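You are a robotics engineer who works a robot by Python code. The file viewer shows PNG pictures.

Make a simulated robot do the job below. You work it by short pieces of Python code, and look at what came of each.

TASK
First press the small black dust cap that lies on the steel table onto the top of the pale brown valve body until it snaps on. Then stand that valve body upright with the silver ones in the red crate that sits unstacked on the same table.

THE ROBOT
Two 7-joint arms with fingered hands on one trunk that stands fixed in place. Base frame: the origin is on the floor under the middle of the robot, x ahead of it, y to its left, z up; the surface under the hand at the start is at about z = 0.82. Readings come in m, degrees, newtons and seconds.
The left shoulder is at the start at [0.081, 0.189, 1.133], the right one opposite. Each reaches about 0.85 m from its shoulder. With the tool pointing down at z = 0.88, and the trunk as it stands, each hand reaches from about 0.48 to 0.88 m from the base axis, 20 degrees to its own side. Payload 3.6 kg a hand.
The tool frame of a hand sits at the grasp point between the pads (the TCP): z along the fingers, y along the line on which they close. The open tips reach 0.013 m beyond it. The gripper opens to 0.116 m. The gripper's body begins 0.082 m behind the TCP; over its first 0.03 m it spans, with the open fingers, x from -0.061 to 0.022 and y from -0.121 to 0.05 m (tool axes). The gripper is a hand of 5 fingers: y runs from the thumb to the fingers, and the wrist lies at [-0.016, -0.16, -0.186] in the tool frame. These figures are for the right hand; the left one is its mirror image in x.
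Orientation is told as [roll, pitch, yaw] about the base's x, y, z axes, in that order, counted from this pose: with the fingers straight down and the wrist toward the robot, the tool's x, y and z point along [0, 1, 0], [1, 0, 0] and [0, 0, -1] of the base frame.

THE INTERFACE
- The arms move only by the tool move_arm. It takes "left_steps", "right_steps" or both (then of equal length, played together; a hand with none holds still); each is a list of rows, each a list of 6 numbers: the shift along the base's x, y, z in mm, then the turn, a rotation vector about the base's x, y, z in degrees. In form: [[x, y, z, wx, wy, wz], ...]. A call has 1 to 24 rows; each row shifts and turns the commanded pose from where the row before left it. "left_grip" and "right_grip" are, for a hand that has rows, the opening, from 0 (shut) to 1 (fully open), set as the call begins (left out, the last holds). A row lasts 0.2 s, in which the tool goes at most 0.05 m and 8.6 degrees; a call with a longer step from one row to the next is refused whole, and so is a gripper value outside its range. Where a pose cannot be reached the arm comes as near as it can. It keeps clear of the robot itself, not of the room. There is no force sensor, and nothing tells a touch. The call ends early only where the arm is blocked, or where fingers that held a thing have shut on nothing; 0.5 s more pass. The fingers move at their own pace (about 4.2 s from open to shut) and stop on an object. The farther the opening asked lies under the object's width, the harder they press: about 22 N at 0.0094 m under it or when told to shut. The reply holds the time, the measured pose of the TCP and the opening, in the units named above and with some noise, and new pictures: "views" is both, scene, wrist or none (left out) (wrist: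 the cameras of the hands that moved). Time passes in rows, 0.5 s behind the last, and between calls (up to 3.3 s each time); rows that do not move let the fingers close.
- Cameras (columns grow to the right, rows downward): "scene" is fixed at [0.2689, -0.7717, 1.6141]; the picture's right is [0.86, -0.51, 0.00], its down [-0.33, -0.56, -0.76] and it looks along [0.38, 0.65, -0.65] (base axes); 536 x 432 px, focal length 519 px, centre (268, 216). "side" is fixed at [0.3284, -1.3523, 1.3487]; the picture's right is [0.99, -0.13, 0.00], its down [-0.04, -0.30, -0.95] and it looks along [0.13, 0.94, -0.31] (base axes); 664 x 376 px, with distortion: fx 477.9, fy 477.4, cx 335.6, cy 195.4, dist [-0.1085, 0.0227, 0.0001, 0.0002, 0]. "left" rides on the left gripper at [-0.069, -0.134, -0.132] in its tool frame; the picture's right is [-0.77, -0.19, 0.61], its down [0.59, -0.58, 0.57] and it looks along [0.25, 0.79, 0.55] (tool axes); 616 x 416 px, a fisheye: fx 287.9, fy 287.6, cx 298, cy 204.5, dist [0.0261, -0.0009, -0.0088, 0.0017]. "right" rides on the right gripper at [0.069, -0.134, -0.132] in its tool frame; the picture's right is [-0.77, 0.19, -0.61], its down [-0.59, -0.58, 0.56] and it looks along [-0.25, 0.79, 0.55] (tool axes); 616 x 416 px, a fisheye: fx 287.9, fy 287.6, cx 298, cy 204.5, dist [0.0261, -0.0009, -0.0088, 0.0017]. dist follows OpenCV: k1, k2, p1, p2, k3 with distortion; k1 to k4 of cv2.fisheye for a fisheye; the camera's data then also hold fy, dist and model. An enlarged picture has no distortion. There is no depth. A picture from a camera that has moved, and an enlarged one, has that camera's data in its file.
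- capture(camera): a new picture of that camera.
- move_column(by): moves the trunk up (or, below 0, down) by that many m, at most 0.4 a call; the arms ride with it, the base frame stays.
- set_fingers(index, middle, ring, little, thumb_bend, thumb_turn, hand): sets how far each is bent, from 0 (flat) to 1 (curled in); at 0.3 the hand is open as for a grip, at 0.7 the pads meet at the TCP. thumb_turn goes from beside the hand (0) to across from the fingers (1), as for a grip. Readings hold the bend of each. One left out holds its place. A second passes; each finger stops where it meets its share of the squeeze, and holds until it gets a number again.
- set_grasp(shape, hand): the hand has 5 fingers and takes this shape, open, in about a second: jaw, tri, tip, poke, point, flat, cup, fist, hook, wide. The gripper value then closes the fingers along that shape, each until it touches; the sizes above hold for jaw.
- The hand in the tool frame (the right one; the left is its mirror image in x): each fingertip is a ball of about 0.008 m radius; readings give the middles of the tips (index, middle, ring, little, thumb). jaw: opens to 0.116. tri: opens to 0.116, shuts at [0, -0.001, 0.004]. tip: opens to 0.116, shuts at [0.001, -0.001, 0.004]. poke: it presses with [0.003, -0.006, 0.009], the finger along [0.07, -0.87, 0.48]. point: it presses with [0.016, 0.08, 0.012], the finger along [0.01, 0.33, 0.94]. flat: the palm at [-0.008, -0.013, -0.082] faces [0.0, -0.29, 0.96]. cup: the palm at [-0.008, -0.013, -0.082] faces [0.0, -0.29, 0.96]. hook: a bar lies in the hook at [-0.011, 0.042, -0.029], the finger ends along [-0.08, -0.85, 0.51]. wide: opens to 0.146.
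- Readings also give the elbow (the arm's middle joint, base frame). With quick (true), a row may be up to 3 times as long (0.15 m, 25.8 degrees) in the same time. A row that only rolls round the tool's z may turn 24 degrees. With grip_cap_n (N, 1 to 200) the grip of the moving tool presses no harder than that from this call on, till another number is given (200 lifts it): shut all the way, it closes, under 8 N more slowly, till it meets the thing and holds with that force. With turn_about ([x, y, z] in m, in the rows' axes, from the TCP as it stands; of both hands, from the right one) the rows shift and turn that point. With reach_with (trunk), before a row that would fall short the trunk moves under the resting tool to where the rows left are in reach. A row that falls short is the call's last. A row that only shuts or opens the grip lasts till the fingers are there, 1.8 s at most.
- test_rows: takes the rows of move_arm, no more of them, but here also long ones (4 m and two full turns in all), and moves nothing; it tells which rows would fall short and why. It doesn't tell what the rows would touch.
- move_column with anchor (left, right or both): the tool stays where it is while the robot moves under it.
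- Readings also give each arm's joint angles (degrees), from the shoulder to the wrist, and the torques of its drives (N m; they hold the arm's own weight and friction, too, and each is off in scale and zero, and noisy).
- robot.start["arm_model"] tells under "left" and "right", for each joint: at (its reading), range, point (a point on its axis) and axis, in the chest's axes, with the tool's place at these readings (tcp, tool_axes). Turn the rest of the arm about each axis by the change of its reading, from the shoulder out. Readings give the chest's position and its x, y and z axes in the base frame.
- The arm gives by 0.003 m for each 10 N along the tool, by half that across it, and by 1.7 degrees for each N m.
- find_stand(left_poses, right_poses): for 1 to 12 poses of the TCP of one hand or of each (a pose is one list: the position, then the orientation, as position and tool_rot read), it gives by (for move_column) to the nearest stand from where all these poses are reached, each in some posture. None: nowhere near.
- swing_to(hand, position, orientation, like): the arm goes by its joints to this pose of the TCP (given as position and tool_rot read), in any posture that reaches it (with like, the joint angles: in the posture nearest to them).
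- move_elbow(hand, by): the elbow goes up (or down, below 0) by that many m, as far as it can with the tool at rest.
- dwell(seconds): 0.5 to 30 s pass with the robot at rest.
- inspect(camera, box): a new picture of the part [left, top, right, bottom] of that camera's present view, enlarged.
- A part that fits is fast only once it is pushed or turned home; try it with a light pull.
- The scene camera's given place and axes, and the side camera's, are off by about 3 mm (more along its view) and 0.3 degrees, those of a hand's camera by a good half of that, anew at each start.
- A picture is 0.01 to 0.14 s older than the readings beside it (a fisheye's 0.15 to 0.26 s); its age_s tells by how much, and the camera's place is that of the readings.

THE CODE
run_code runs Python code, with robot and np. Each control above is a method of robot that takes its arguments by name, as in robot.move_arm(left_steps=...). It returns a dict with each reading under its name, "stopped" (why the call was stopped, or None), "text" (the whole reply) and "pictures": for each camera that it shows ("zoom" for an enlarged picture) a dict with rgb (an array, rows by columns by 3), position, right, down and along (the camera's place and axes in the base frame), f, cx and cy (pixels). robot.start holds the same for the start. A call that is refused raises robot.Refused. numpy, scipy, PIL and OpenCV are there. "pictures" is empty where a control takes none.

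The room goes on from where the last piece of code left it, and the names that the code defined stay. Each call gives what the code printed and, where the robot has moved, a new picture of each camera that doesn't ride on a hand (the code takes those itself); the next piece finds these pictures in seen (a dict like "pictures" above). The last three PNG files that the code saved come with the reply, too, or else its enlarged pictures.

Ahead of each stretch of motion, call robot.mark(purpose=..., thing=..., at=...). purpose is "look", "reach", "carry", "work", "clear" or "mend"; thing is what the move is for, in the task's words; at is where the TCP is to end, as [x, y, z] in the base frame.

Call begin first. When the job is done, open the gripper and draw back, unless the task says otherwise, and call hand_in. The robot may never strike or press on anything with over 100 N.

Request:
begin()

```text
The code runs in /workdir/runs/start0.
time: 0.0
left_position: [0.5439, 0.2534, 1.1387]
left_tool_rot: [-0.1, -0.1, 0.0]
left_finger_gap: 0.116
left_shape: jaw
left_bend: [0.3, 0.3, 0.3, 0.3, 0.3, 0.98]
left_fingertips: [[-0.0092, 0.0661, 0.0045], [0.01, 0.0667, 0.005], [0.0281, 0.0663, 0.0001], [0.0435, 0.0658, -0.0194], [-0.0003, -0.0668, 0.0039]]
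left_joint angles: [63.1, 56.2, 3.3, 116.6, 54.6, -114.9, 34.8]
left_joint torques: [13.72, 7.45, 5.47, 1.08, -0.86, 1.18, -0.1]
left_elbow: [0.3074, 0.3999, 1.0768]
right_position: [0.5776, -0.1489, 1.0937]
right_tool_rot: [-0.1, 0.0, 0.0]
right_finger_gap: 0.1159
right_shape: jaw
right_bend: [0.3, 0.3, 0.3, 0.3, 0.3, 0.98]
right_fingertips: [[0.0088, 0.0659, 0.0049], [-0.01, 0.0654, 0.0047], [-0.0279, 0.0655, -0.0006], [-0.0435, 0.0665, -0.0199], [-0.0003, -0.0672, 0.0042]]
right_joint angles: [67.6, 41.2, -10.7, 116.0, 38.9, -115.1, 41.1]
right_joint torques: [16.23, 4.95, 5.9, 0.68, -0.61, 0.94, 0.03]
right_elbow: [0.3519, -0.3311, 1.0526]
trunk travel left (down, up): [-0.32, 0.443]
chest position: [0.0434, -0.0007, 1.1281]
chest axes: [[0.9899, -0.0002, -0.1417], [0.0002, 1.0, -0.0001], [0.1417, 0.0001, 0.9899]]
at 0 s; pictures: scene, side
```

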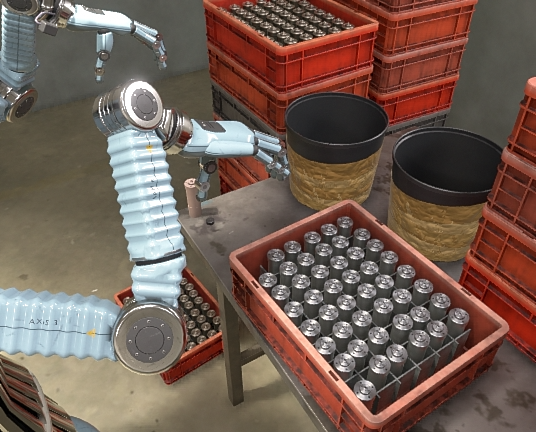

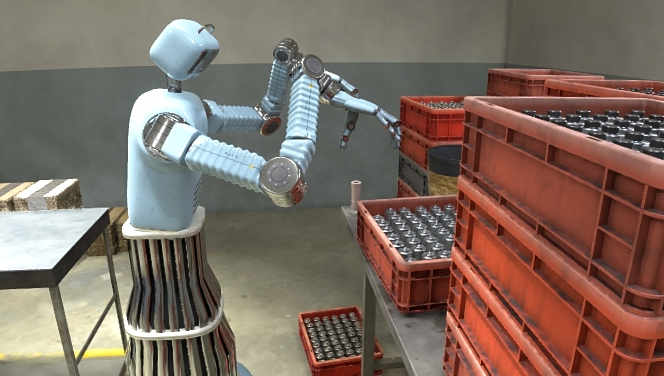

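```python
from PIL import Image
import json
print(robot.start.keys())
print(robot.start['arm_model'])
def save(p,name,s=1):
    im=Image.fromarray(np.asarray(p['rgb']).astype(np.uint8))
    if s!=1: im=im.resize((int(im.width*s),int(im.height*s)),Image.LANCZOS)
    im.save(name)
z1=robot.inspect(camera='scene',box=[165,165,245,245])
print(z1['text'])
z2=robot.inspect(camera='side',box=[325,165,405,235])
z3=robot.inspect(camera='scene',box=[220,190,520,432])
for n,z in (('a',z1),('b',z2),('c',z3)):
    p=z['pictures']['zoom']
    print({k:v for k,v in p.items() if k!='rgb'},p['rgb'].shape)
    save(p,n+'.png')
```

```text
dict_keys(['stopped', 'text', 'time', 'left_position', 'left_tool_rot', 'left_finger_gap', 'left_shape', 'left_bend', 'left_fingertips', 'left_joint angles', 'left_joint torques', 'left_elbow', 'right_position', 'right_tool_rot', 'right_finger_gap', 'right_shape', 'right_bend', 'right_fingertips', 'right_joint angles', 'right_joint torques', 'right_elbow', 'trunk travel left (down, up)', 'chest position', 'chest axes', 'pictures', 'arm_model'])
{'left': {'at': [63.08, 56.22, 3.27, 116.64, 54.6, -114.94, 34.83], 'range': [[-66.0, 170.0], [-23.0, 147.0], [-147.0, 147.0], [2.0, 144.0], [-164.0, 164.0], [-115.0, 115.0], [-172.0, 172.0]], 'point': [[0.0195, 0.1245, 0.0001], [0.0375, 0.1893, 0.0106], [0.1023, 0.2553, -0.0034], [0.2658, 0.4028, -0.0104], [0.2953, 0.3705, 0.0758], [0.3079, 0.2691, 0.2428], [0.3536, 0.2691, 0.2122]], 'axis': [[0.0001, -0.9553, -0.2956], [0.4524, -0.2636, 0.852], [-0.6927, -0.7056, 0.1496], [0.5866, -0.6718, -0.4523], [-0.0645, 0.5179, -0.853], [-0.3183, -0.8208, -0.4743], [-0.8304, 0.0001, 0.5571]], 'slides': [False, False, False, False, False, False, False], 'tcp': [0.4928, 0.2529, 0.0811], 'tool_axes': [[0.0001, 1.0, 0.0001],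 [0.9899, -0.0001, 0.1416], [0.1416, 0.0001, -0.9899]]}, 'right': {'at': [67.64, 41.2, -10.75, 116.02, 38.91, -115.09, 41.08], 'range': [[-66.0, 170.0], [-23.0, 147.0], [-147.0, 147.0], [2.0, 144.0], [-164.0, 164.0], [-115.0, 115.0], [-172.0, 172.0]], 'point': [[0.0195, -0.1247, 0.0001], [0.0381, -0.189, 0.012], [0.1172, -0.235, -0.0078], [0.3147, -0.33, -0.031], [0.3451, -0.2826, 0.0476], [0.3505, -0.166, 0.2049], [0.3962, -0.166, 0.1742]], 'axis': [[-0.0001, -0.9554, 0.2954], [-0.3801, -0.2732, -0.8837], [0.8449, -0.4914, -0.2115], [-0.2989, -0.7615, 0.5751], [0.028, 0.5954, 0.803], [0.3665, -0.7534, 0.5459], [0.8304, 0.0002, -0.5572]], 'slides': [False, False, False, False, False, False, False], 'tcp': [0.5354, -0.1498, 0.0431], 'tool_axes': [[-0.0005, 1.0, -0.0004], [0.9899, 0.0006, 0.1416], [0.1416, -0.0003, -0.9899]]}}
5.40 times; it has an f, cx and cy of its own
{'position': array([ 0.2689, -0.7717,  1.6141]), 'right': array([ 0.8625, -0.506 ,  0.    ]), 'down': array([-0.3305, -0.5633, -0.7573]), 'along': array([ 0.3832,  0.6532, -0.6531]), 'f': 2802.5, 'cx': 608.2, 'cy': 275.4, 'age_s': 0.047} (432, 536, 3)
{'position': array([ 0.3284, -1.3523,  1.3487]), 'right': array([ 0.9913, -0.1318,  0.    ]), 'down': array([-0.0404, -0.3039, -0.9519]), 'along': array([ 0.1255,  0.9436, -0.3065]), 'f': 2561.7, 'cx': 173.6, 'cy': 163.4, 'age_s': 0.055} (377, 664, 3)
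{'position': array([ 0.2689, -0.7717,  1.6141]), 'right': array([ 0.8625, -0.506 ,  0.    ]), 'down': array([-0.3305, -0.5633, -0.7573]), 'along': array([ 0.3832,  0.6532, -0.6531]), 'f': 926.4, 'cx': 85.9, 'cy': 46.4, 'age_s': 0.047} (432, 536, 3)
at 0 s; pictures: a.png, b.png, c.png
```

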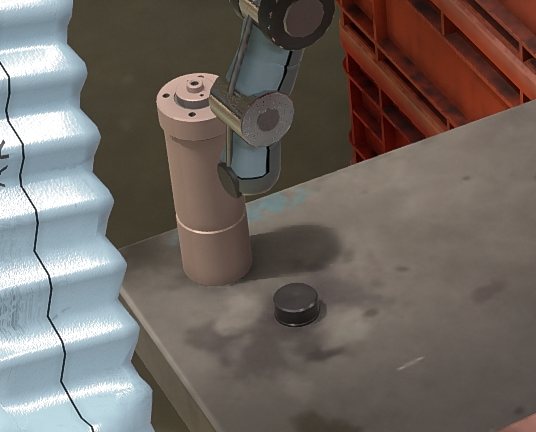

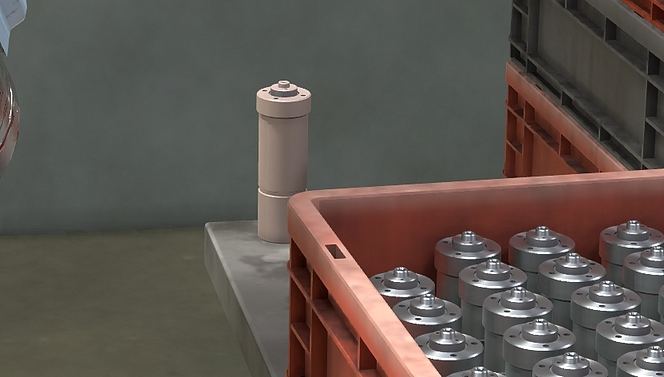

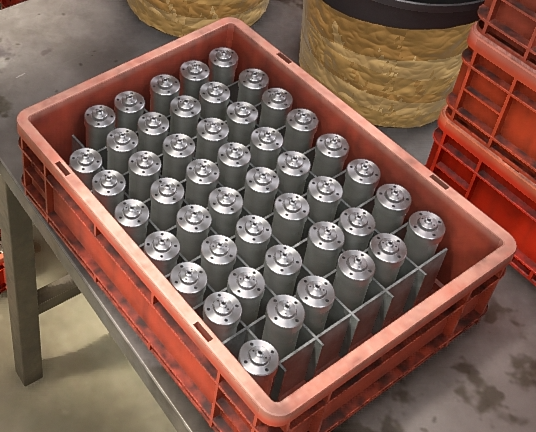

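```python
for c in ('left','right'):
    r=robot.capture(camera=c)
    p=r['pictures'][c]
    print({k:v for k,v in p.items() if k!='rgb'},p['rgb'].shape)
    save(p,c+'.png',1.6)
z4=robot.inspect(camera='scene',box=[350,300,490,420])
save(z4['pictures']['zoom'],'c.png',1.8)
```

```text
{'position': array([0.4074, 0.1849, 1.2688]), 'right': array([-0.1874, -0.769 , -0.6113]), 'down': array([-0.577 ,  0.5897, -0.565 ]), 'along': array([ 0.7949,  0.2468, -0.5542]), 'f': 287.9, 'cx': 298.0, 'cy': 204.5, 'fy': 287.6, 'dist': array([ 0.0261, -0.0009, -0.0088,  0.0017]), 'model': 'fisheye', 'age_s': 0.218} (416, 616, 3)
{'position': array([ 0.4452, -0.0808,  1.227 ]), 'right': array([ 0.187 , -0.7688,  0.6116]), 'down': array([-0.5761, -0.5901, -0.5657]), 'along': array([ 0.7957, -0.2465, -0.5532]), 'f': 287.9, 'cx': 298.0, 'cy': 204.5, 'fy': 287.6, 'dist': array([ 0.0261, -0.0009, -0.0088,  0.0017]), 'model': 'fisheye', 'age_s': 0.225} (416, 616, 3)
at 0 s; pictures: left.png, right.png, c.png
```

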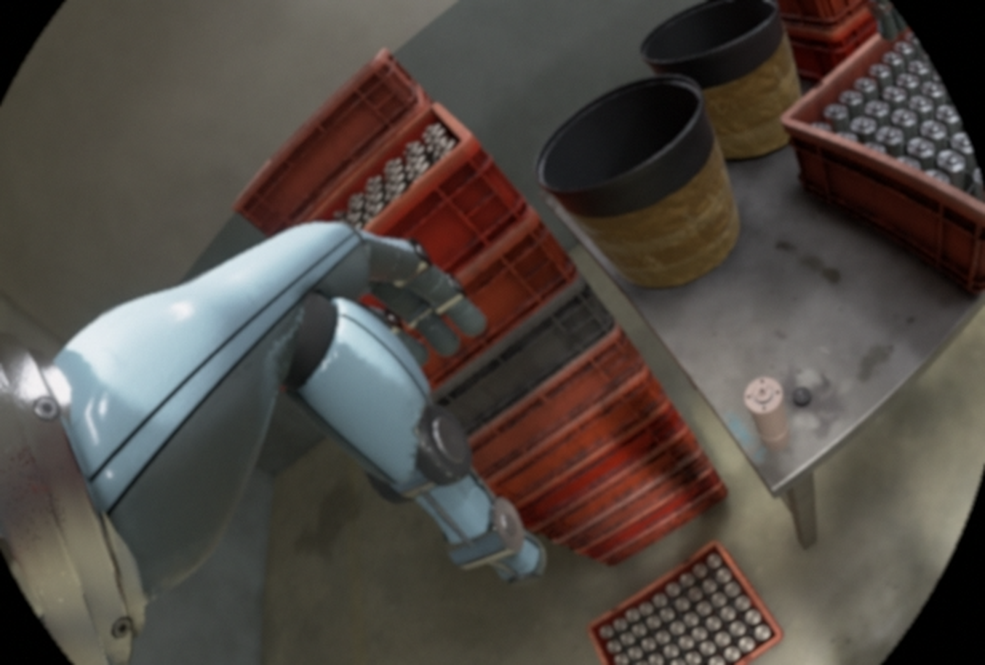

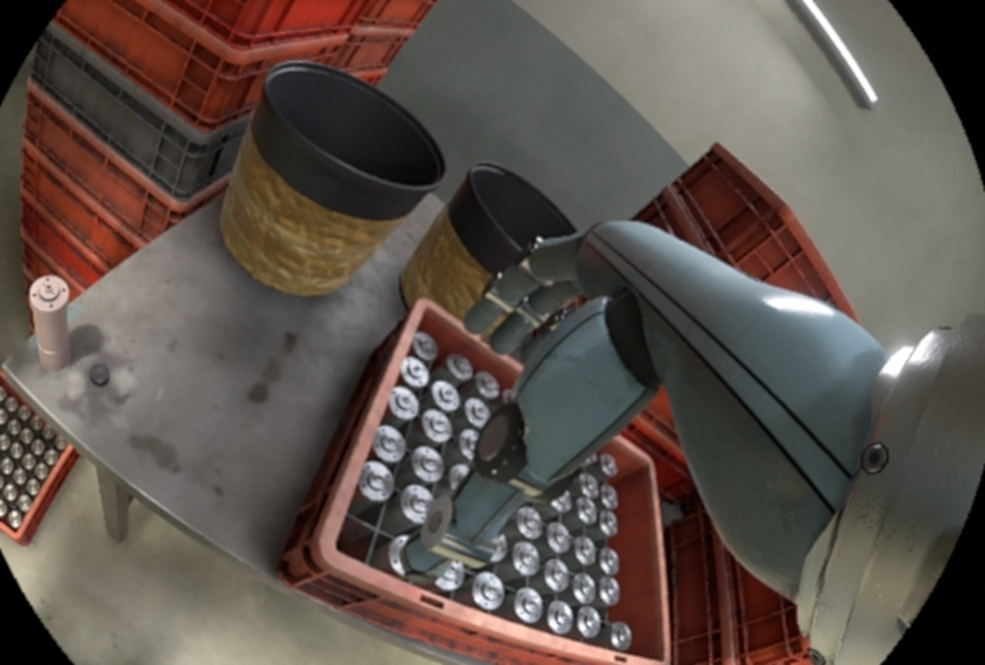

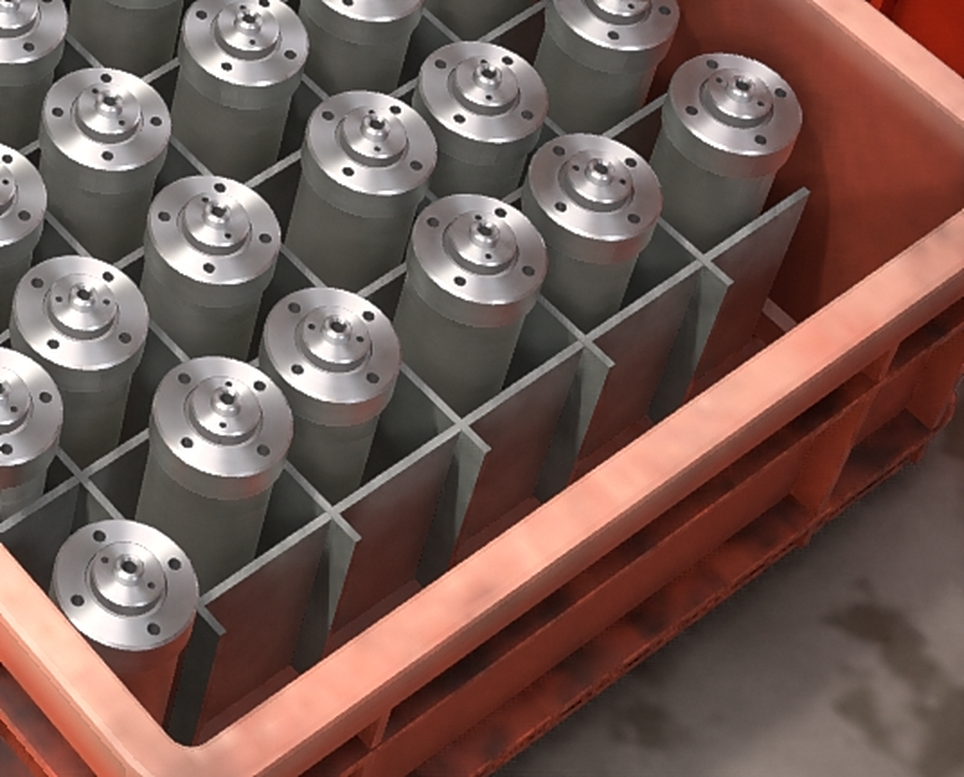

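```python
def zoom(cam,box,name=None,s=1.8):
    z=robot.inspect(camera=cam,box=box); p=z['pictures']['zoom']
    if name: save(p,name,s)
    return p
za=zoom('scene',[225,235,315,315],'a.png')
zb=zoom('right',[180,270,300,390],'b.png',1.6)
zc=zoom('side',[350,190,430,250],'c.png',1.5)
for p in (za,zb,zc): print({k:v for k,v in p.items() if k!='rgb'},p['rgb'].shape)
```

```text
{'position': array([ 0.2689, -0.7717,  1.6141]), 'right': array([ 0.8625, -0.506 ,  0.    ]), 'down': array([-0.3305, -0.5633, -0.7573]), 'along': array([ 0.3832,  0.6532, -0.6531]), 'f': 2802.5, 'cx': 257.2, 'cy': -102.6, 'age_s': 0.047} (432, 536, 3)
{'position': array([ 0.4452, -0.0808,  1.227 ]), 'right': array([ 0.187 , -0.7688,  0.6116]), 'down': array([-0.5761, -0.5901, -0.5657]), 'along': array([ 0.7957, -0.2465, -0.5532]), 'f': 1096.9, 'cx': 579.8, 'cy': -254.0, 'age_s': 0.225} (616, 616, 3)
{'position': array([ 0.3284, -1.3523,  1.3487]), 'right': array([ 0.9913, -0.1318,  0.    ]), 'down': array([-0.0404, -0.3039, -0.9519]), 'along': array([ 0.1255,  0.9436, -0.3065]), 'f': 2981.7, 'cx': -8.9, 'cy': 33.8, 'age_s': 0.055} (377, 664, 3)
at 0 s; pictures: a.png, b.png, c.png
```

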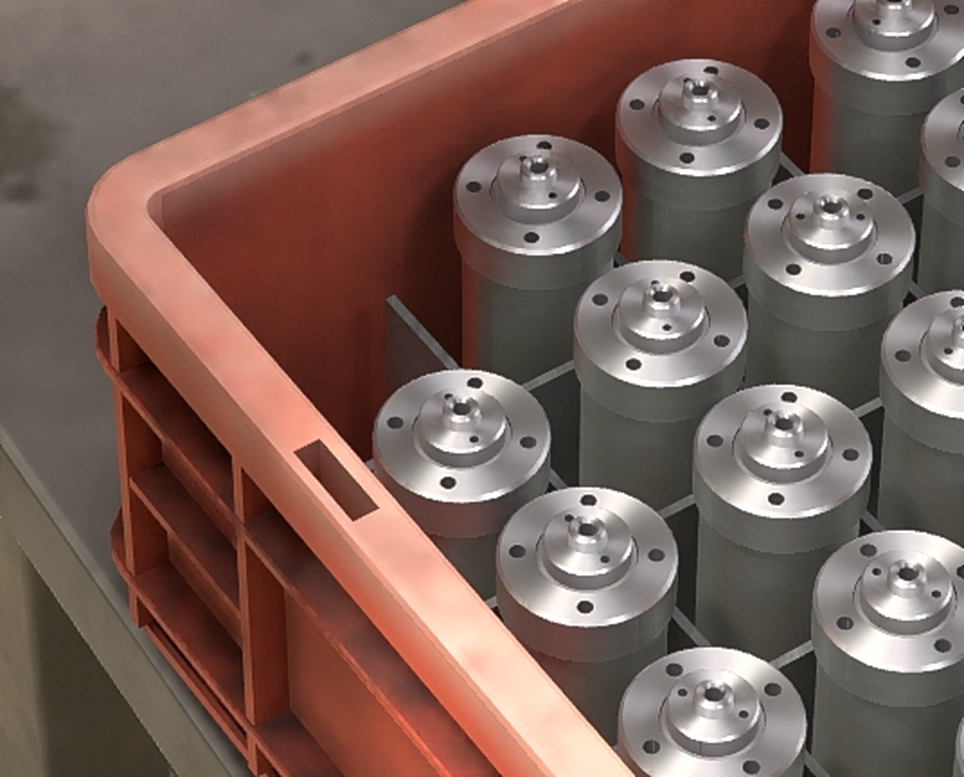

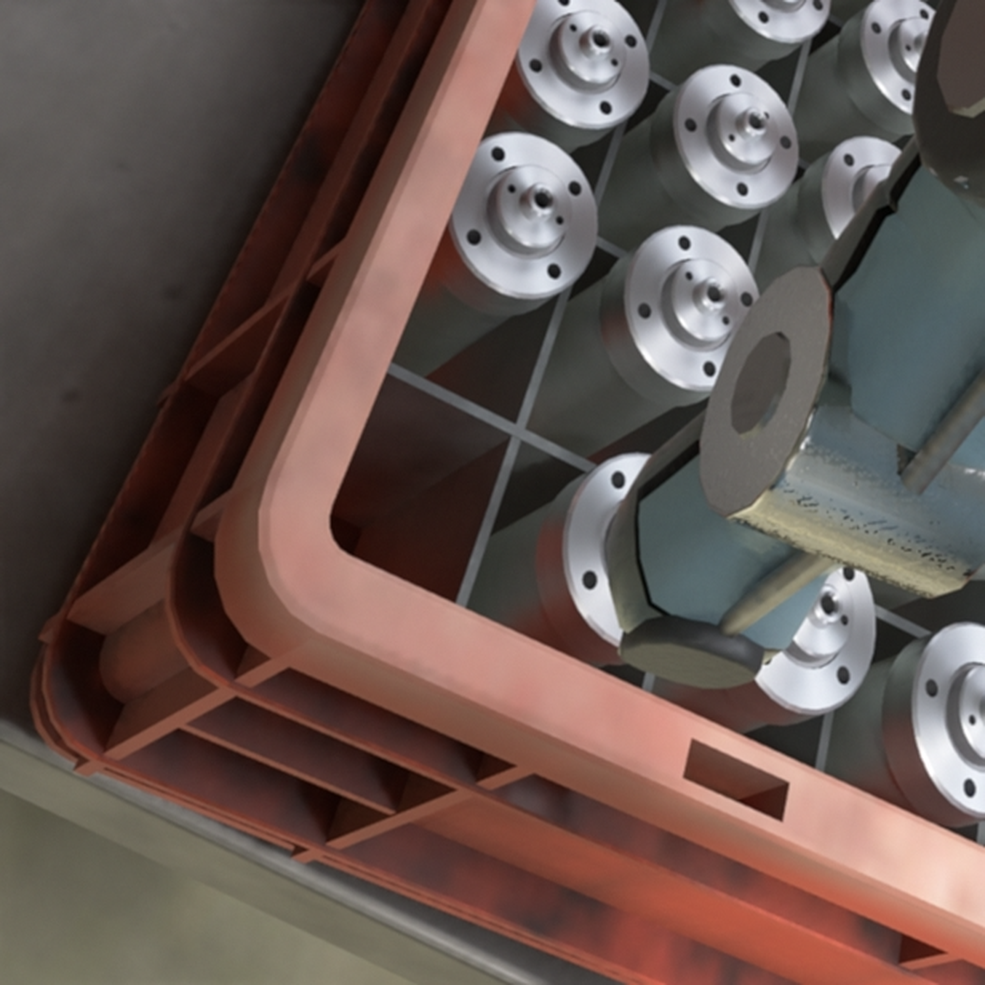

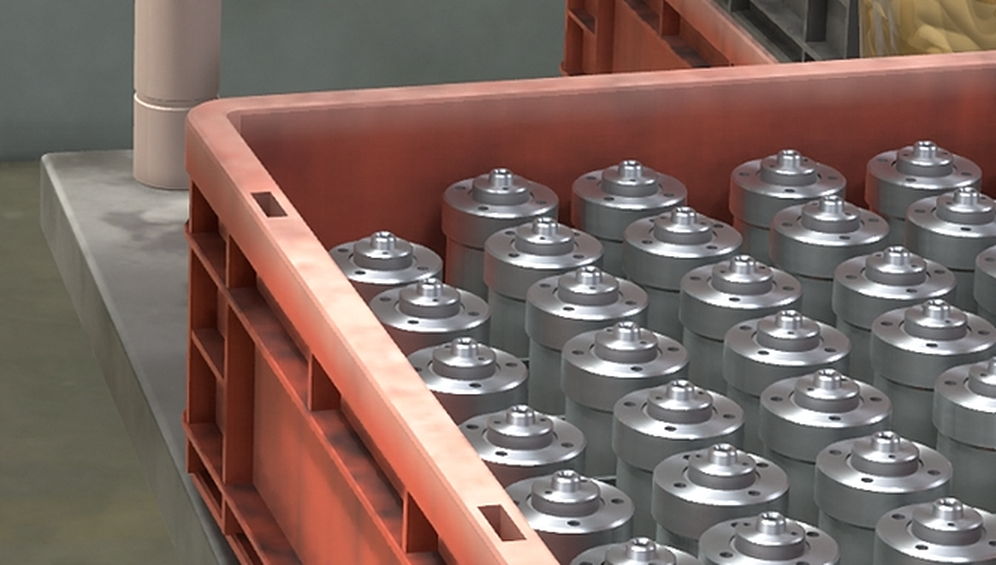

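```python
vl=zoom('left',[450,222,520,292],'a.png',1.6)
vr=zoom('right',[5,165,85,250],'b.png',1.6)
vs=zoom('scene',[170,168,242,240],'c.png',2)
for p in (vl,vr,vs): print({k:v for k,v in p.items() if k!='rgb'},p['rgb'].shape)
```

```text
{'position': array([0.4074, 0.1849, 1.2688]), 'right': array([-0.1874, -0.769 , -0.6113]), 'down': array([-0.577 ,  0.5897, -0.565 ]), 'along': array([ 0.7949,  0.2468, -0.5542]), 'f': 1497.1, 'cx': -867.0, 'cy': -34.6, 'age_s': 0.218} (616, 616, 3)
{'position': array([ 0.4452, -0.0808,  1.227 ]), 'right': array([ 0.187 , -0.7688,  0.6116]), 'down': array([-0.5761, -0.5901, -0.5657]), 'along': array([ 0.7957, -0.2465, -0.5532]), 'f': 903.0, 'cx': 1425.0, 'cy': 292.9, 'age_s': 0.225} (616, 616, 3)
{'position': array([ 0.2689, -0.7717,  1.6141]), 'right': array([ 0.8625, -0.506 ,  0.    ]), 'down': array([-0.3305, -0.5633, -0.7573]), 'along': array([ 0.3832,  0.6532, -0.6531]), 'f': 3113.9, 'cx': 640.0, 'cy': 288.0, 'age_s': 0.047} (432, 536, 3)
at 0 s; pictures: a.png, b.png, c.png
```

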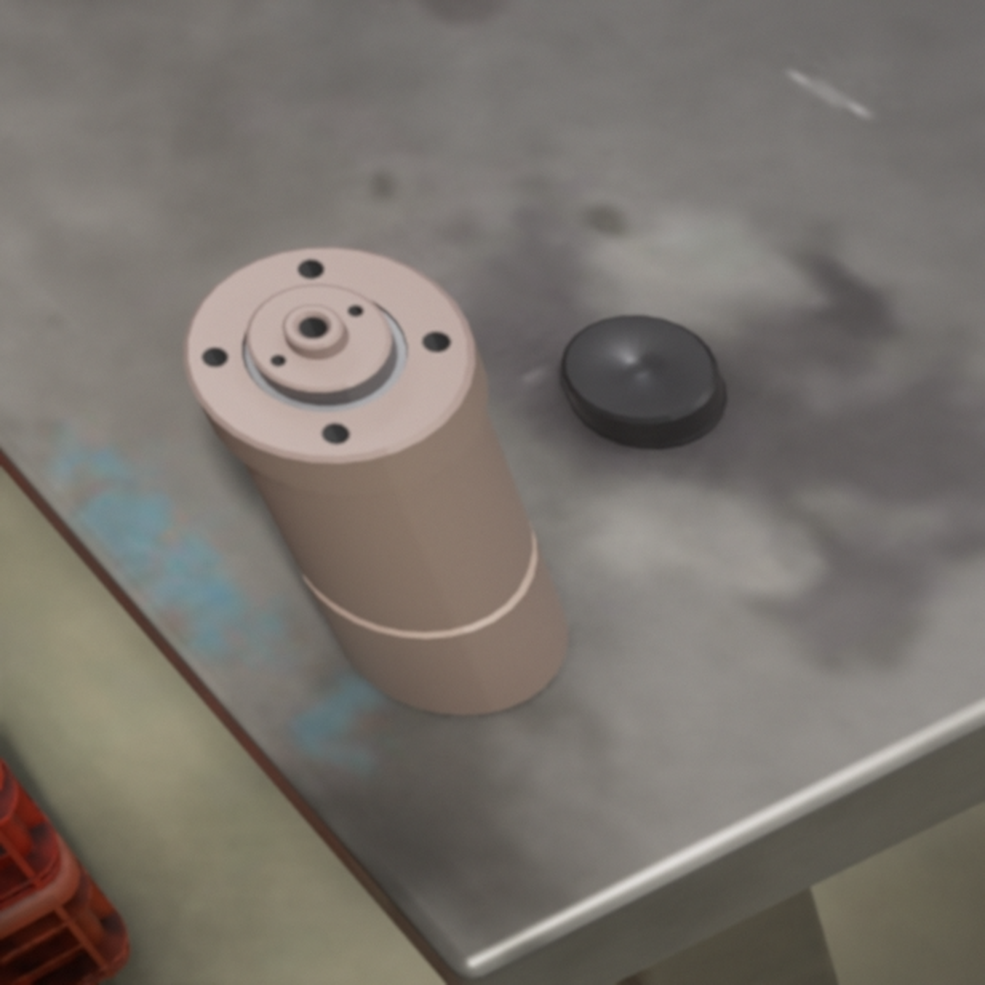

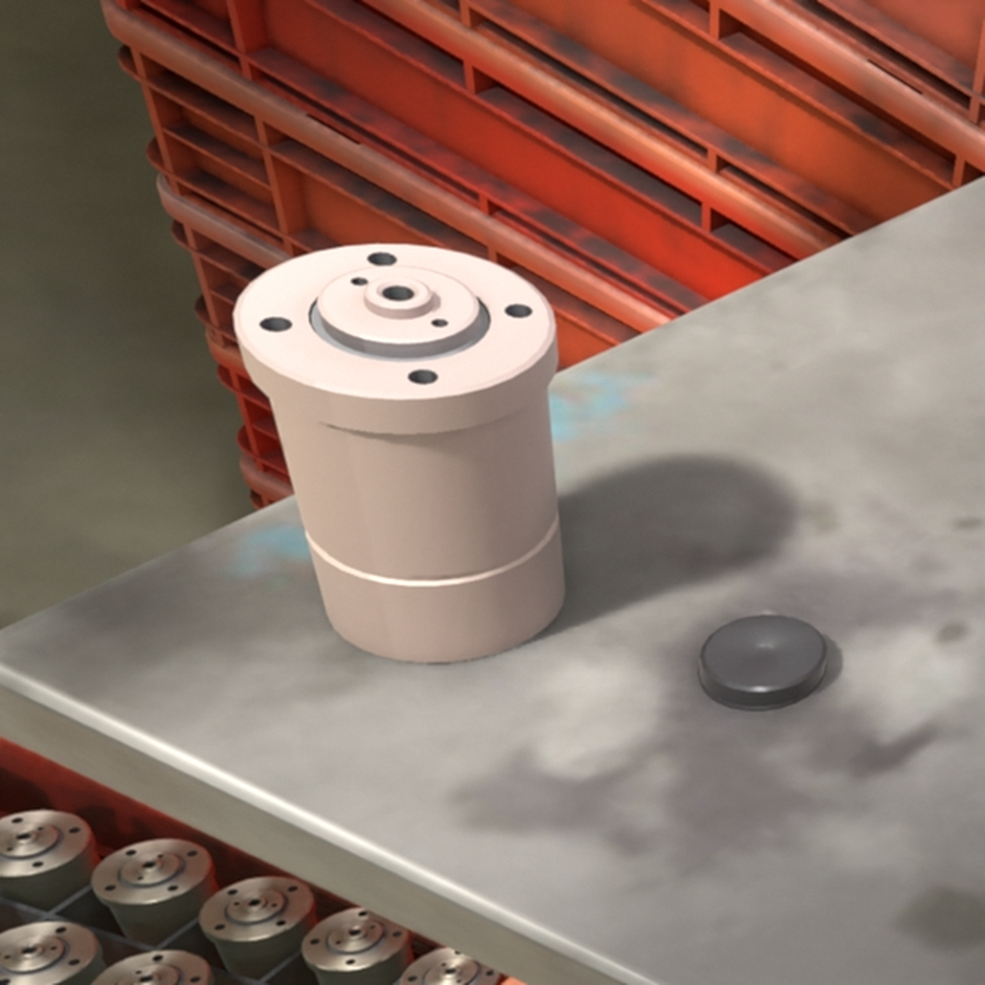

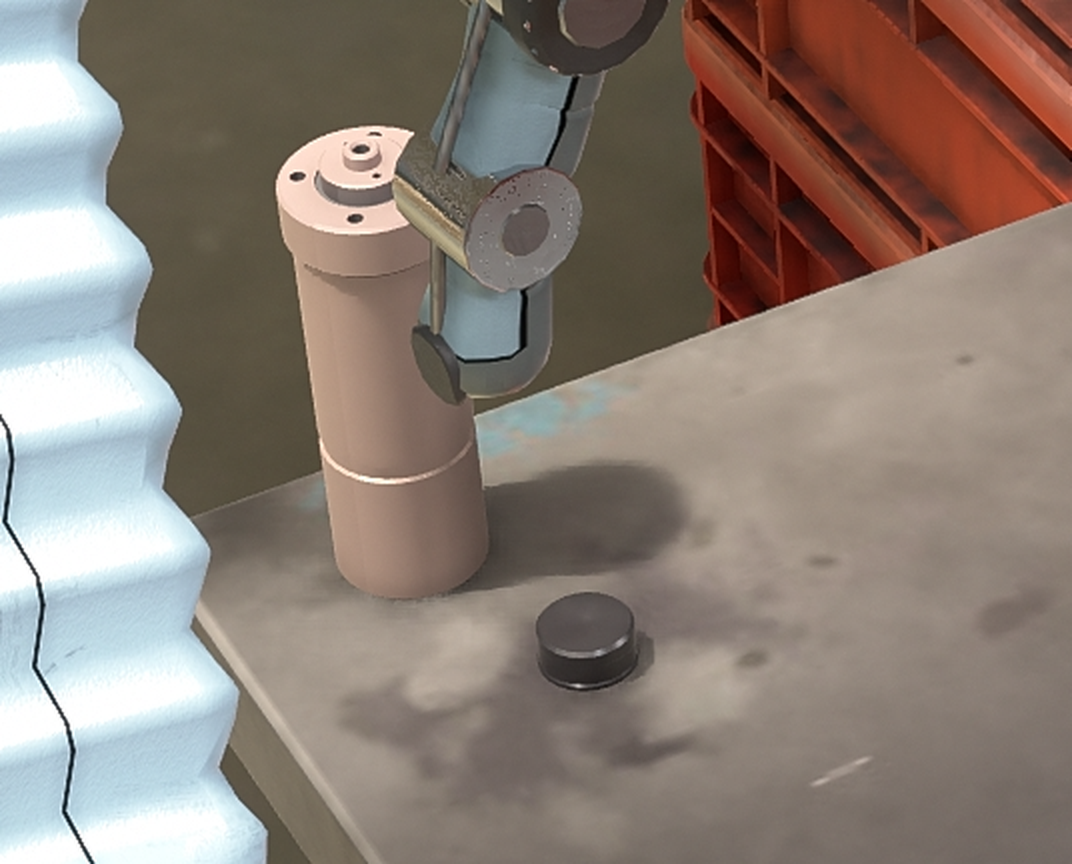

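```python
def ray(p,u,v,s=1):
    u=u/s; v=v/s
    d=p['right']*(u-p['cx'])/p['f']+p['down']*(v-p['cy'])/p['f']+p['along']
    return np.array(p['position']),d/np.linalg.norm(d)
def tri(rs):
    A=np.zeros((3,3));b=np.zeros(3)
    for o,d in rs:
        M=np.eye(3)-np.outer(d,d);A+=M;b+=M@o
    x=np.linalg.solve(A,b)
    return x,[np.round(1000*((np.eye(3)-np.outer(d,d))@(o-x)),1) for o,d in rs]
def onz(r,z):
    o,d=r; return o+d*(z-o[2])/d[2]
def proj(p,X,s=1):
    X=np.atleast_2d(X)-p['position']
    zz=X@p['along']
    return np.stack([(X@p['right']/zz*p['f']+p['cx'])*s,(X@p['down']/zz*p['f']+p['cy'])*s],-1)
np.set_printoptions(precision=4,suppress=True,linewidth=150)
sd=z2['pictures']['zoom']
R=[ray(vl,314,327,1.6),ray(vr,398,293,1.6),ray(vs,360,149,2),ray(sd,284,82)]
print('tip',tri(R)); print('tip hands',tri(R[:2]))
R=[ray(vl,640,368,1.6),ray(vr,763,652,1.6),ray(vs,585,622,2)]
print('cap',tri(R)); print(tri(R[:2]))
for a,b in (((311,268),(518,311)),((436,342),(423,377)),((335,434),(275,324)),((214,357),(382,259))):
    print('hole',tri([ray(vl,*a,1.6),ray(vr,*b,1.6)]))
print('spot',tri([ray(vl,603,218,1.6),ray(vr,950,632,1.6),ray(vs,751,658,2)]),tri([ray(vl,603,218,1.6),ray(vr,950,632,1.6)]))
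print('spot',tri([ray(vl,382,185,1.6),ray(vr,966,523,1.6),ray(vs,823,561,2)]),tri([ray(vl,382,185,1.6),ray(vr,966,523,1.6)]))
print('silver',tri([ray(zb,542,199,1.6),ray(za,539,166,1.8),ray(zc,500,172,1.5)]))
print('silver',tri([ray(zb,714,293,1.6),ray(za,662,295,1.8),ray(zc,544,221,1.5)]))
print('silver',tri([ray(zb,600,39,1.6),ray(za,701,89,1.8),ray(zc,630,163,1.5)]))
print('silver',tri([ray(zb,828,604,1.6),ray(za,587,528,1.8),ray(zc,430,282,1.5)]))
```

```text
tip (array([0.5924, 0.1176, 0.919 ]), [array([-0.1,  0.7, -0.2]), array([ 2. , -0.2,  0.8]), array([-0.8, -1. , -1.6]), array([-1. ,  0.5,  1. ])])
tip hands (array([0.5939, 0.1181, 0.9181]), [array([-1. , -0.1, -0.5]), array([1. , 0.1, 0.5])])
cap (array([0.6097, 0.072 , 0.827 ]), [array([-0.7, -0.2, -0.3]), array([1.3, 0.3, 0.7]), array([-0.7, -0.1, -0.4])])
(array([0.6098, 0.072 , 0.8278]), [array([-1. , -0.1, -0.4]), array([1. , 0.1, 0.4])])
hole (array([0.6047, 0.1114, 0.9116]), [array([-0.9, -0. , -0.5]), array([0.9, 0. , 0.5])])
hole (array([0.5874, 0.1076, 0.9113]), [array([-1. , -0.1, -0.5]), array([1. , 0.1, 0.5])])
hole (array([0.5833, 0.1251, 0.9115]), [array([-1. , -0.1, -0.5]), array([1. , 0.1, 0.5])])
hole (array([0.6009, 0.129 , 0.9115]), [array([-1. , -0. , -0.5]), array([1. , 0. , 0.5])])
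spot (array([0.6368, 0.0552, 0.8187]), [array([-0.3, -0.1, -0.1]), array([1.3, 0.2, 0.7]), array([-1. , -0.1, -0.6])]) (array([0.6371, 0.0553, 0.8194]), [array([-0.8, -0. , -0.4]), array([0.8, 0. , 0.4])])
spot (array([0.6617, 0.074 , 0.8186]), [array([-0.5, -0.2, -0.2]), array([1.2, 0.4, 0.8]), array([-0.8, -0.2, -0.6])]) (array([0.6616, 0.0741, 0.8197]), [array([-0.9, -0. , -0.5]), array([0.9, 0. , 0.5])])
silver (array([ 0.634 , -0.1775,  0.9243]), [array([1.4, 0.5, 0.7]), array([ 0.1, -0.9, -0.7]), array([-1.4,  0.4,  0. ])])
silver (array([ 0.6363, -0.2187,  0.9242]), [array([1.4, 0.5, 0.6]), array([ 0. , -0.9, -0.7]), array([-1.4,  0.4,  0. ])])
silver (array([ 0.6726, -0.1754,  0.9245]), [array([1.3, 0.5, 0.8]), array([ 0. , -0.9, -0.8]), array([-1.3,  0.4, -0. ])])
silver (array([ 0.5941, -0.2609,  0.924 ]), [array([1.3, 0.4, 0.4]), array([-0.1, -0.8, -0.6]), array([-1.2,  0.4,  0.2])])
at 0 s; pictures: none, as the robot has not moved
```

```python
h1=zoom('side',[315,75,415,160],'a.png',2)
h2=zoom('scene',[175,105,300,210],'b.png',2)
h3=zoom('scene',[70,0,180,90],'c.png',2)
```

```text
at 0 s; pictures: a.png, b.png, c.png
```

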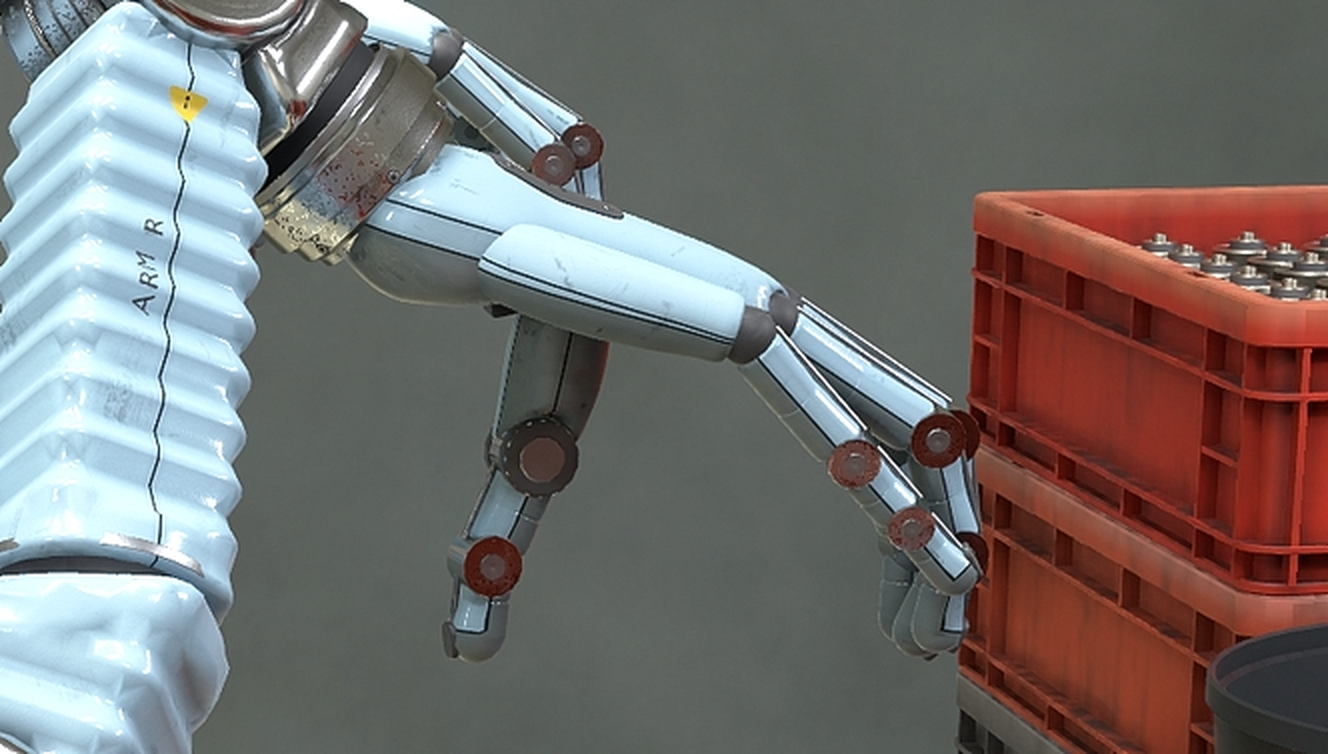

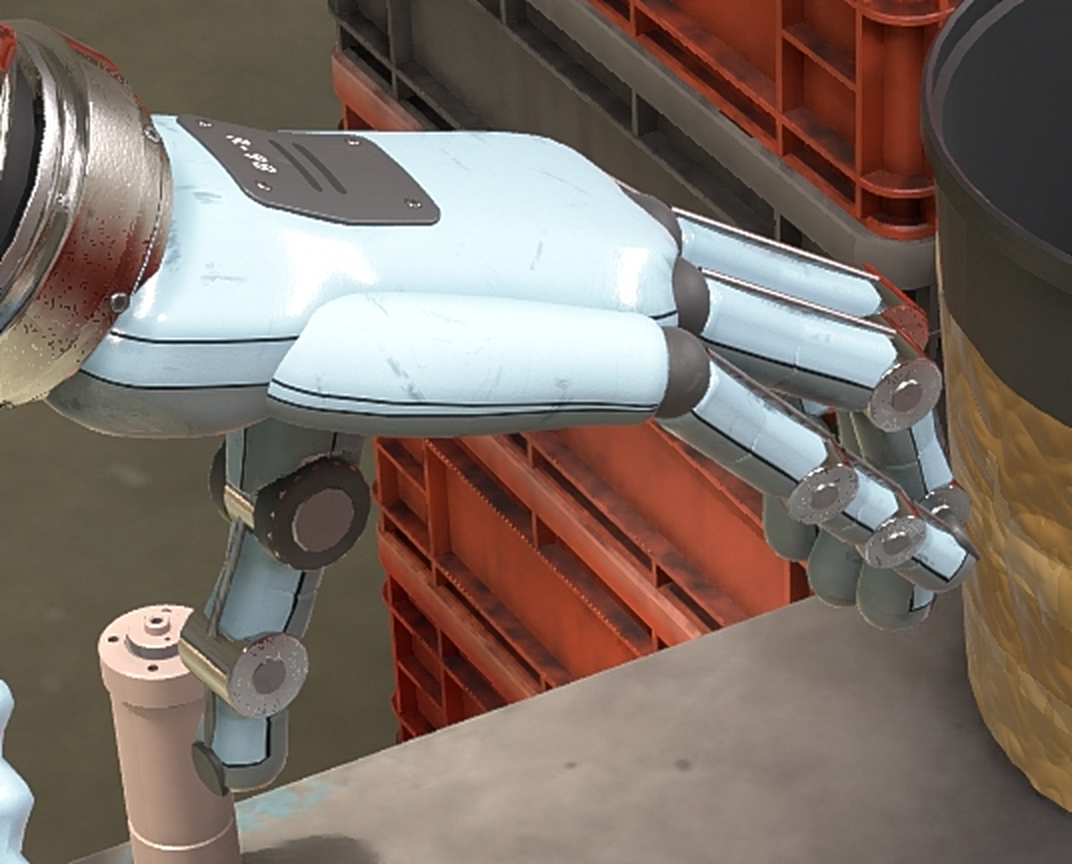

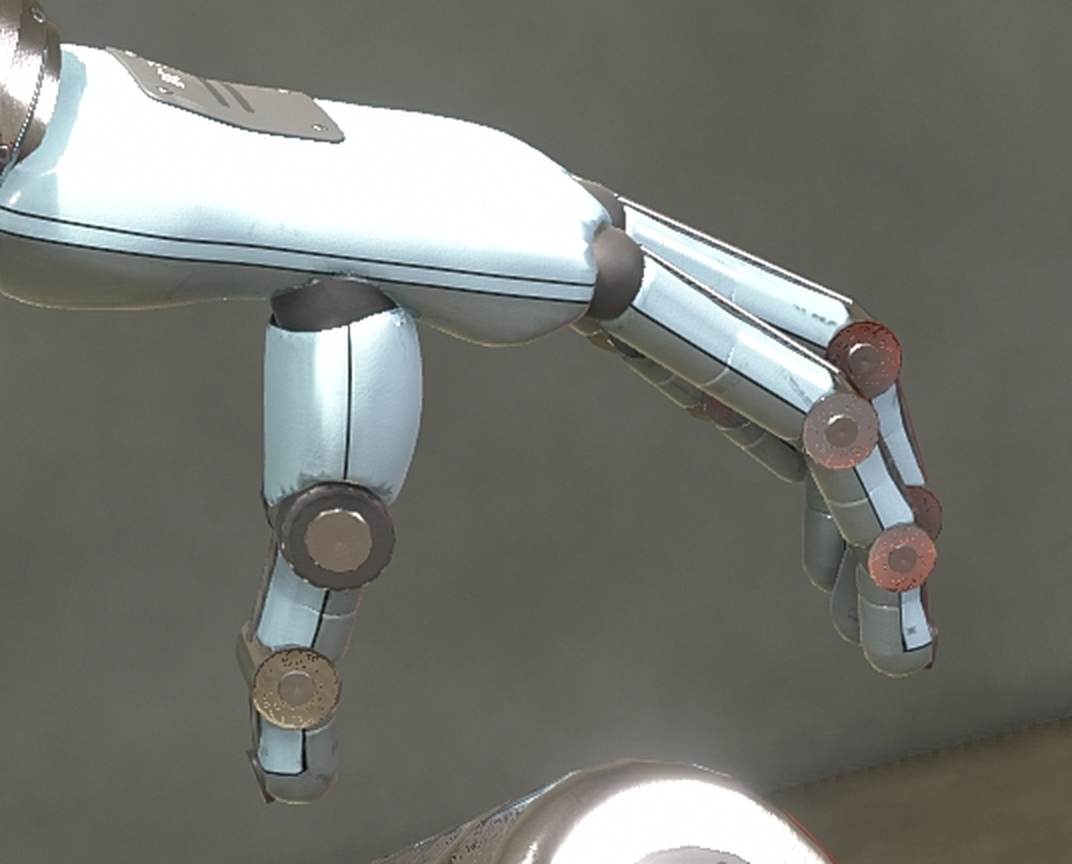

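```python
import cv2
from scipy.optimize import least_squares
from scipy.spatial.transform import Rotation as Rot
def circ(c,r,n=120,nrm=(0,0,1)):
    nrm=np.array(nrm,float);nrm/=np.linalg.norm(nrm)
    a=np.cross([0,1,0],nrm);a/=np.linalg.norm(a);b=np.cross(nrm,a)
    t=np.linspace(0,2*np.pi,n,endpoint=False)
    return np.array(c)+r*(np.outer(np.cos(t),a)+np.outer(np.sin(t),b))
def overlay(p,curves,name,s=2,crop=None):
    im=cv2.resize(np.asarray(p['rgb']).astype(np.uint8),None,fx=s,fy=s,interpolation=cv2.INTER_CUBIC)
    cols=[(0,255,0),(255,255,0),(0,255,255),(255,0,255),(255,128,0)]
    for i,c in enumerate(curves):
        for u,v in proj(p,c,s):
            if abs(u)<1e4 and abs(v)<1e4: cv2.circle(im,(int(round(u-.5)),int(round(v-.5))),1,cols[i%5],-1)
    if crop: im=im[crop[1]:crop[3],crop[0]:crop[2]]
    if name: Image.fromarray(im).save(name)
    return im
cs=zoom('scene',[195,205,226,236],None)
cd=zoom('side',[340,172,375,215],None)
cl=zoom('left',[488,235,514,261],None)
cr=zoom('right',[48,220,76,248],None)
for p in (cs,cd,cl,cr): print(p['f'],p['cx'],p['cy'],p['rgb'].shape)
def cropat(p,X,w,s,curves=[],gain=1):
    u,v=proj(p,X,s)[0]
    q=dict(p); q['rgb']=np.clip(np.asarray(p['rgb']).astype(float)*gain,0,255)
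    im=overlay(q,curves,None,s)
    im=cv2.copyMakeBorder(im,w,w,w,w,cv2.BORDER_CONSTANT)
    u0=int(u)-w//2; v0=int(v)-w//2
    print('origin',u0,v0,'scale',s)
    return im[v0+w:v0+2*w,u0+w:u0+2*w]
Image.fromarray(cropat(cs,[0.6097,0.072,0.823],800,12,gain=1.6)).save('a.png')
Image.fromarray(cropat(cd,[0.593,0.118,0.908],900,12)).save('b.png')
Image.fromarray(np.hstack([np.clip(cl['rgb']*1.5,0,255),np.clip(cr['rgb']*1.3,0,255)]).astype(np.uint8)).save('c.png')
```

```text
7232.2 1069.3 153.3 (432, 536, 3)
4179.3 140.4 205.0 (377, 664, 3)
2297.9 -1642.8 -113.6 (616, 616, 3)
2297.9 2738.5 -1.2 (616, 616, 3)
origin 2801 2251 scale 12
origin 3443 784 scale 12
at 0 s; pictures: a.png, b.png, c.png
```

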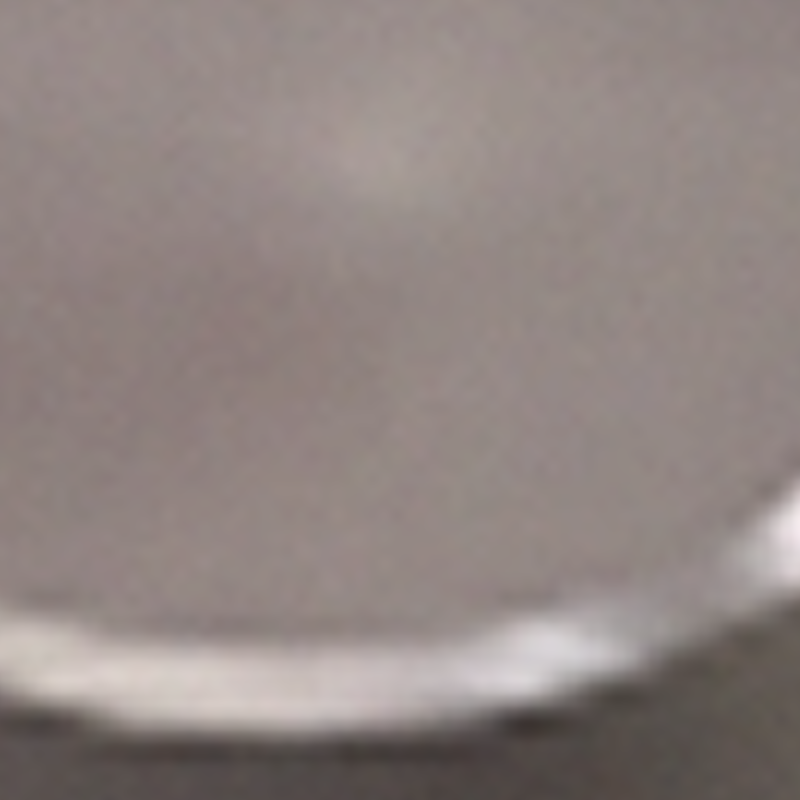

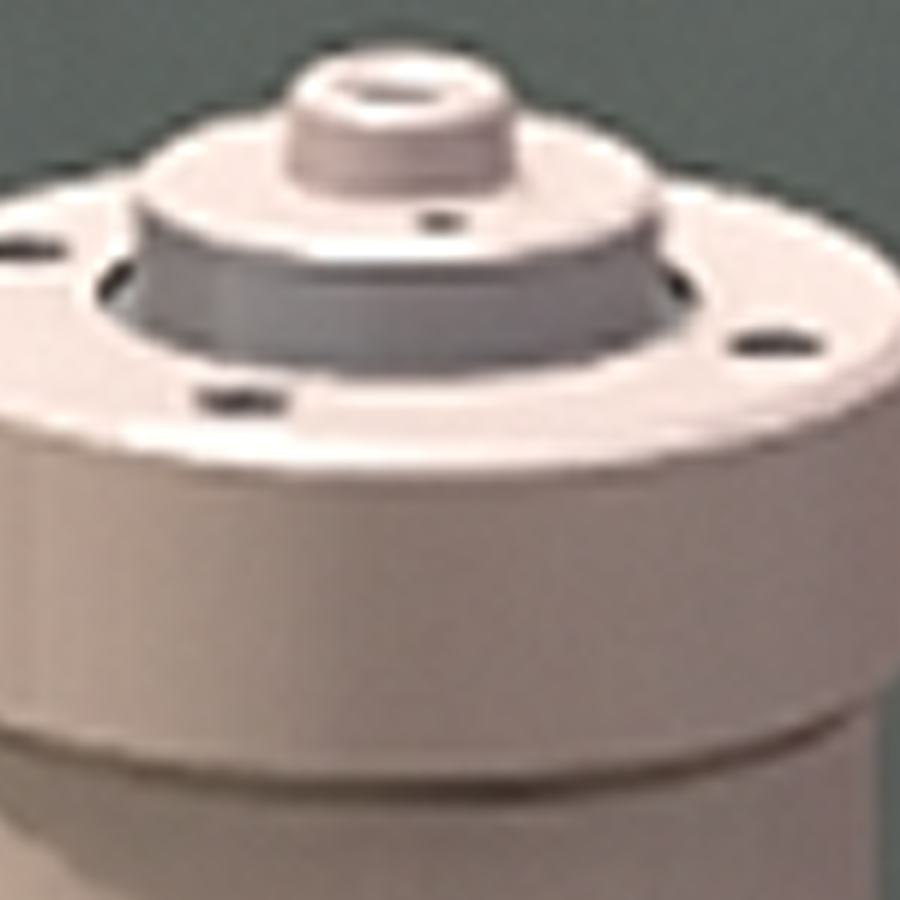

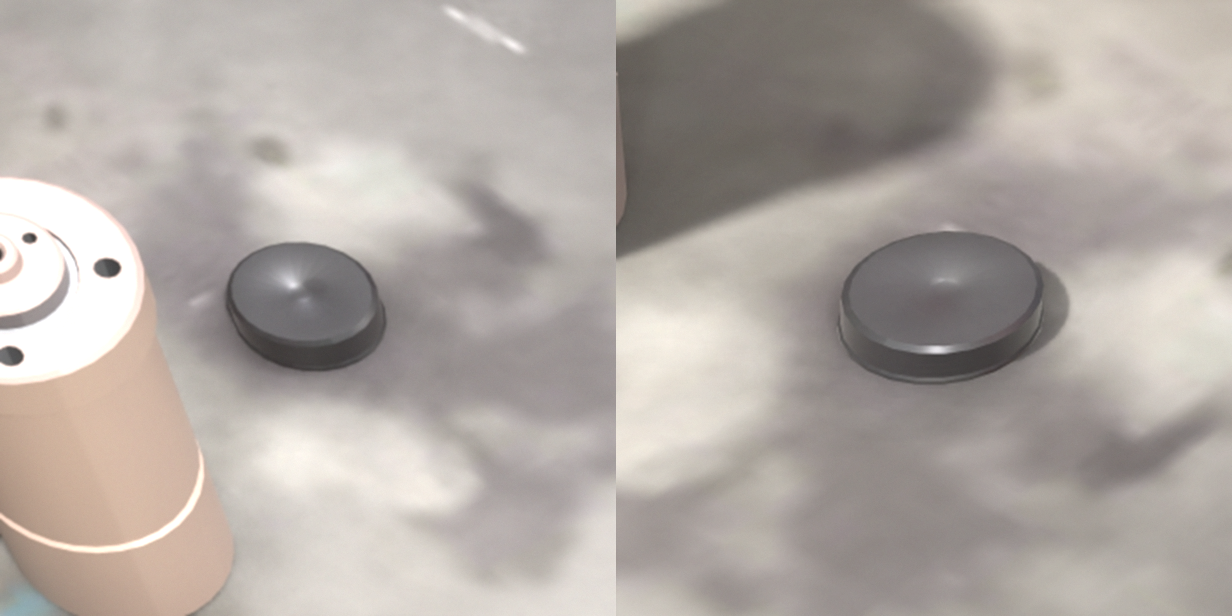

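```python
Image.fromarray(cropat(cs,[0.6097,0.072,0.823],800,4,gain=1.6)).save('a.png')
save(cd,'b.png',2.5)
for p,X in ((cs,[0.6097,0.072,0.823]),(cd,[0.593,0.118,0.91])):
    X=np.array(X); print([ (proj(p,X+0.001*e)-proj(p,X))[0] for e in np.eye(3)])
```

```text
origin 667 483 scale 4
[array([ 5.4601, -2.0156]), array([-2.6149, -3.4345]), array([-0.4376, -4.5359])]
[array([ 2.6491, -0.0999]), array([-0.4657, -0.7512]), array([ 0.0363, -2.58  ])]
at 0 s; pictures: a.png, b.png
```

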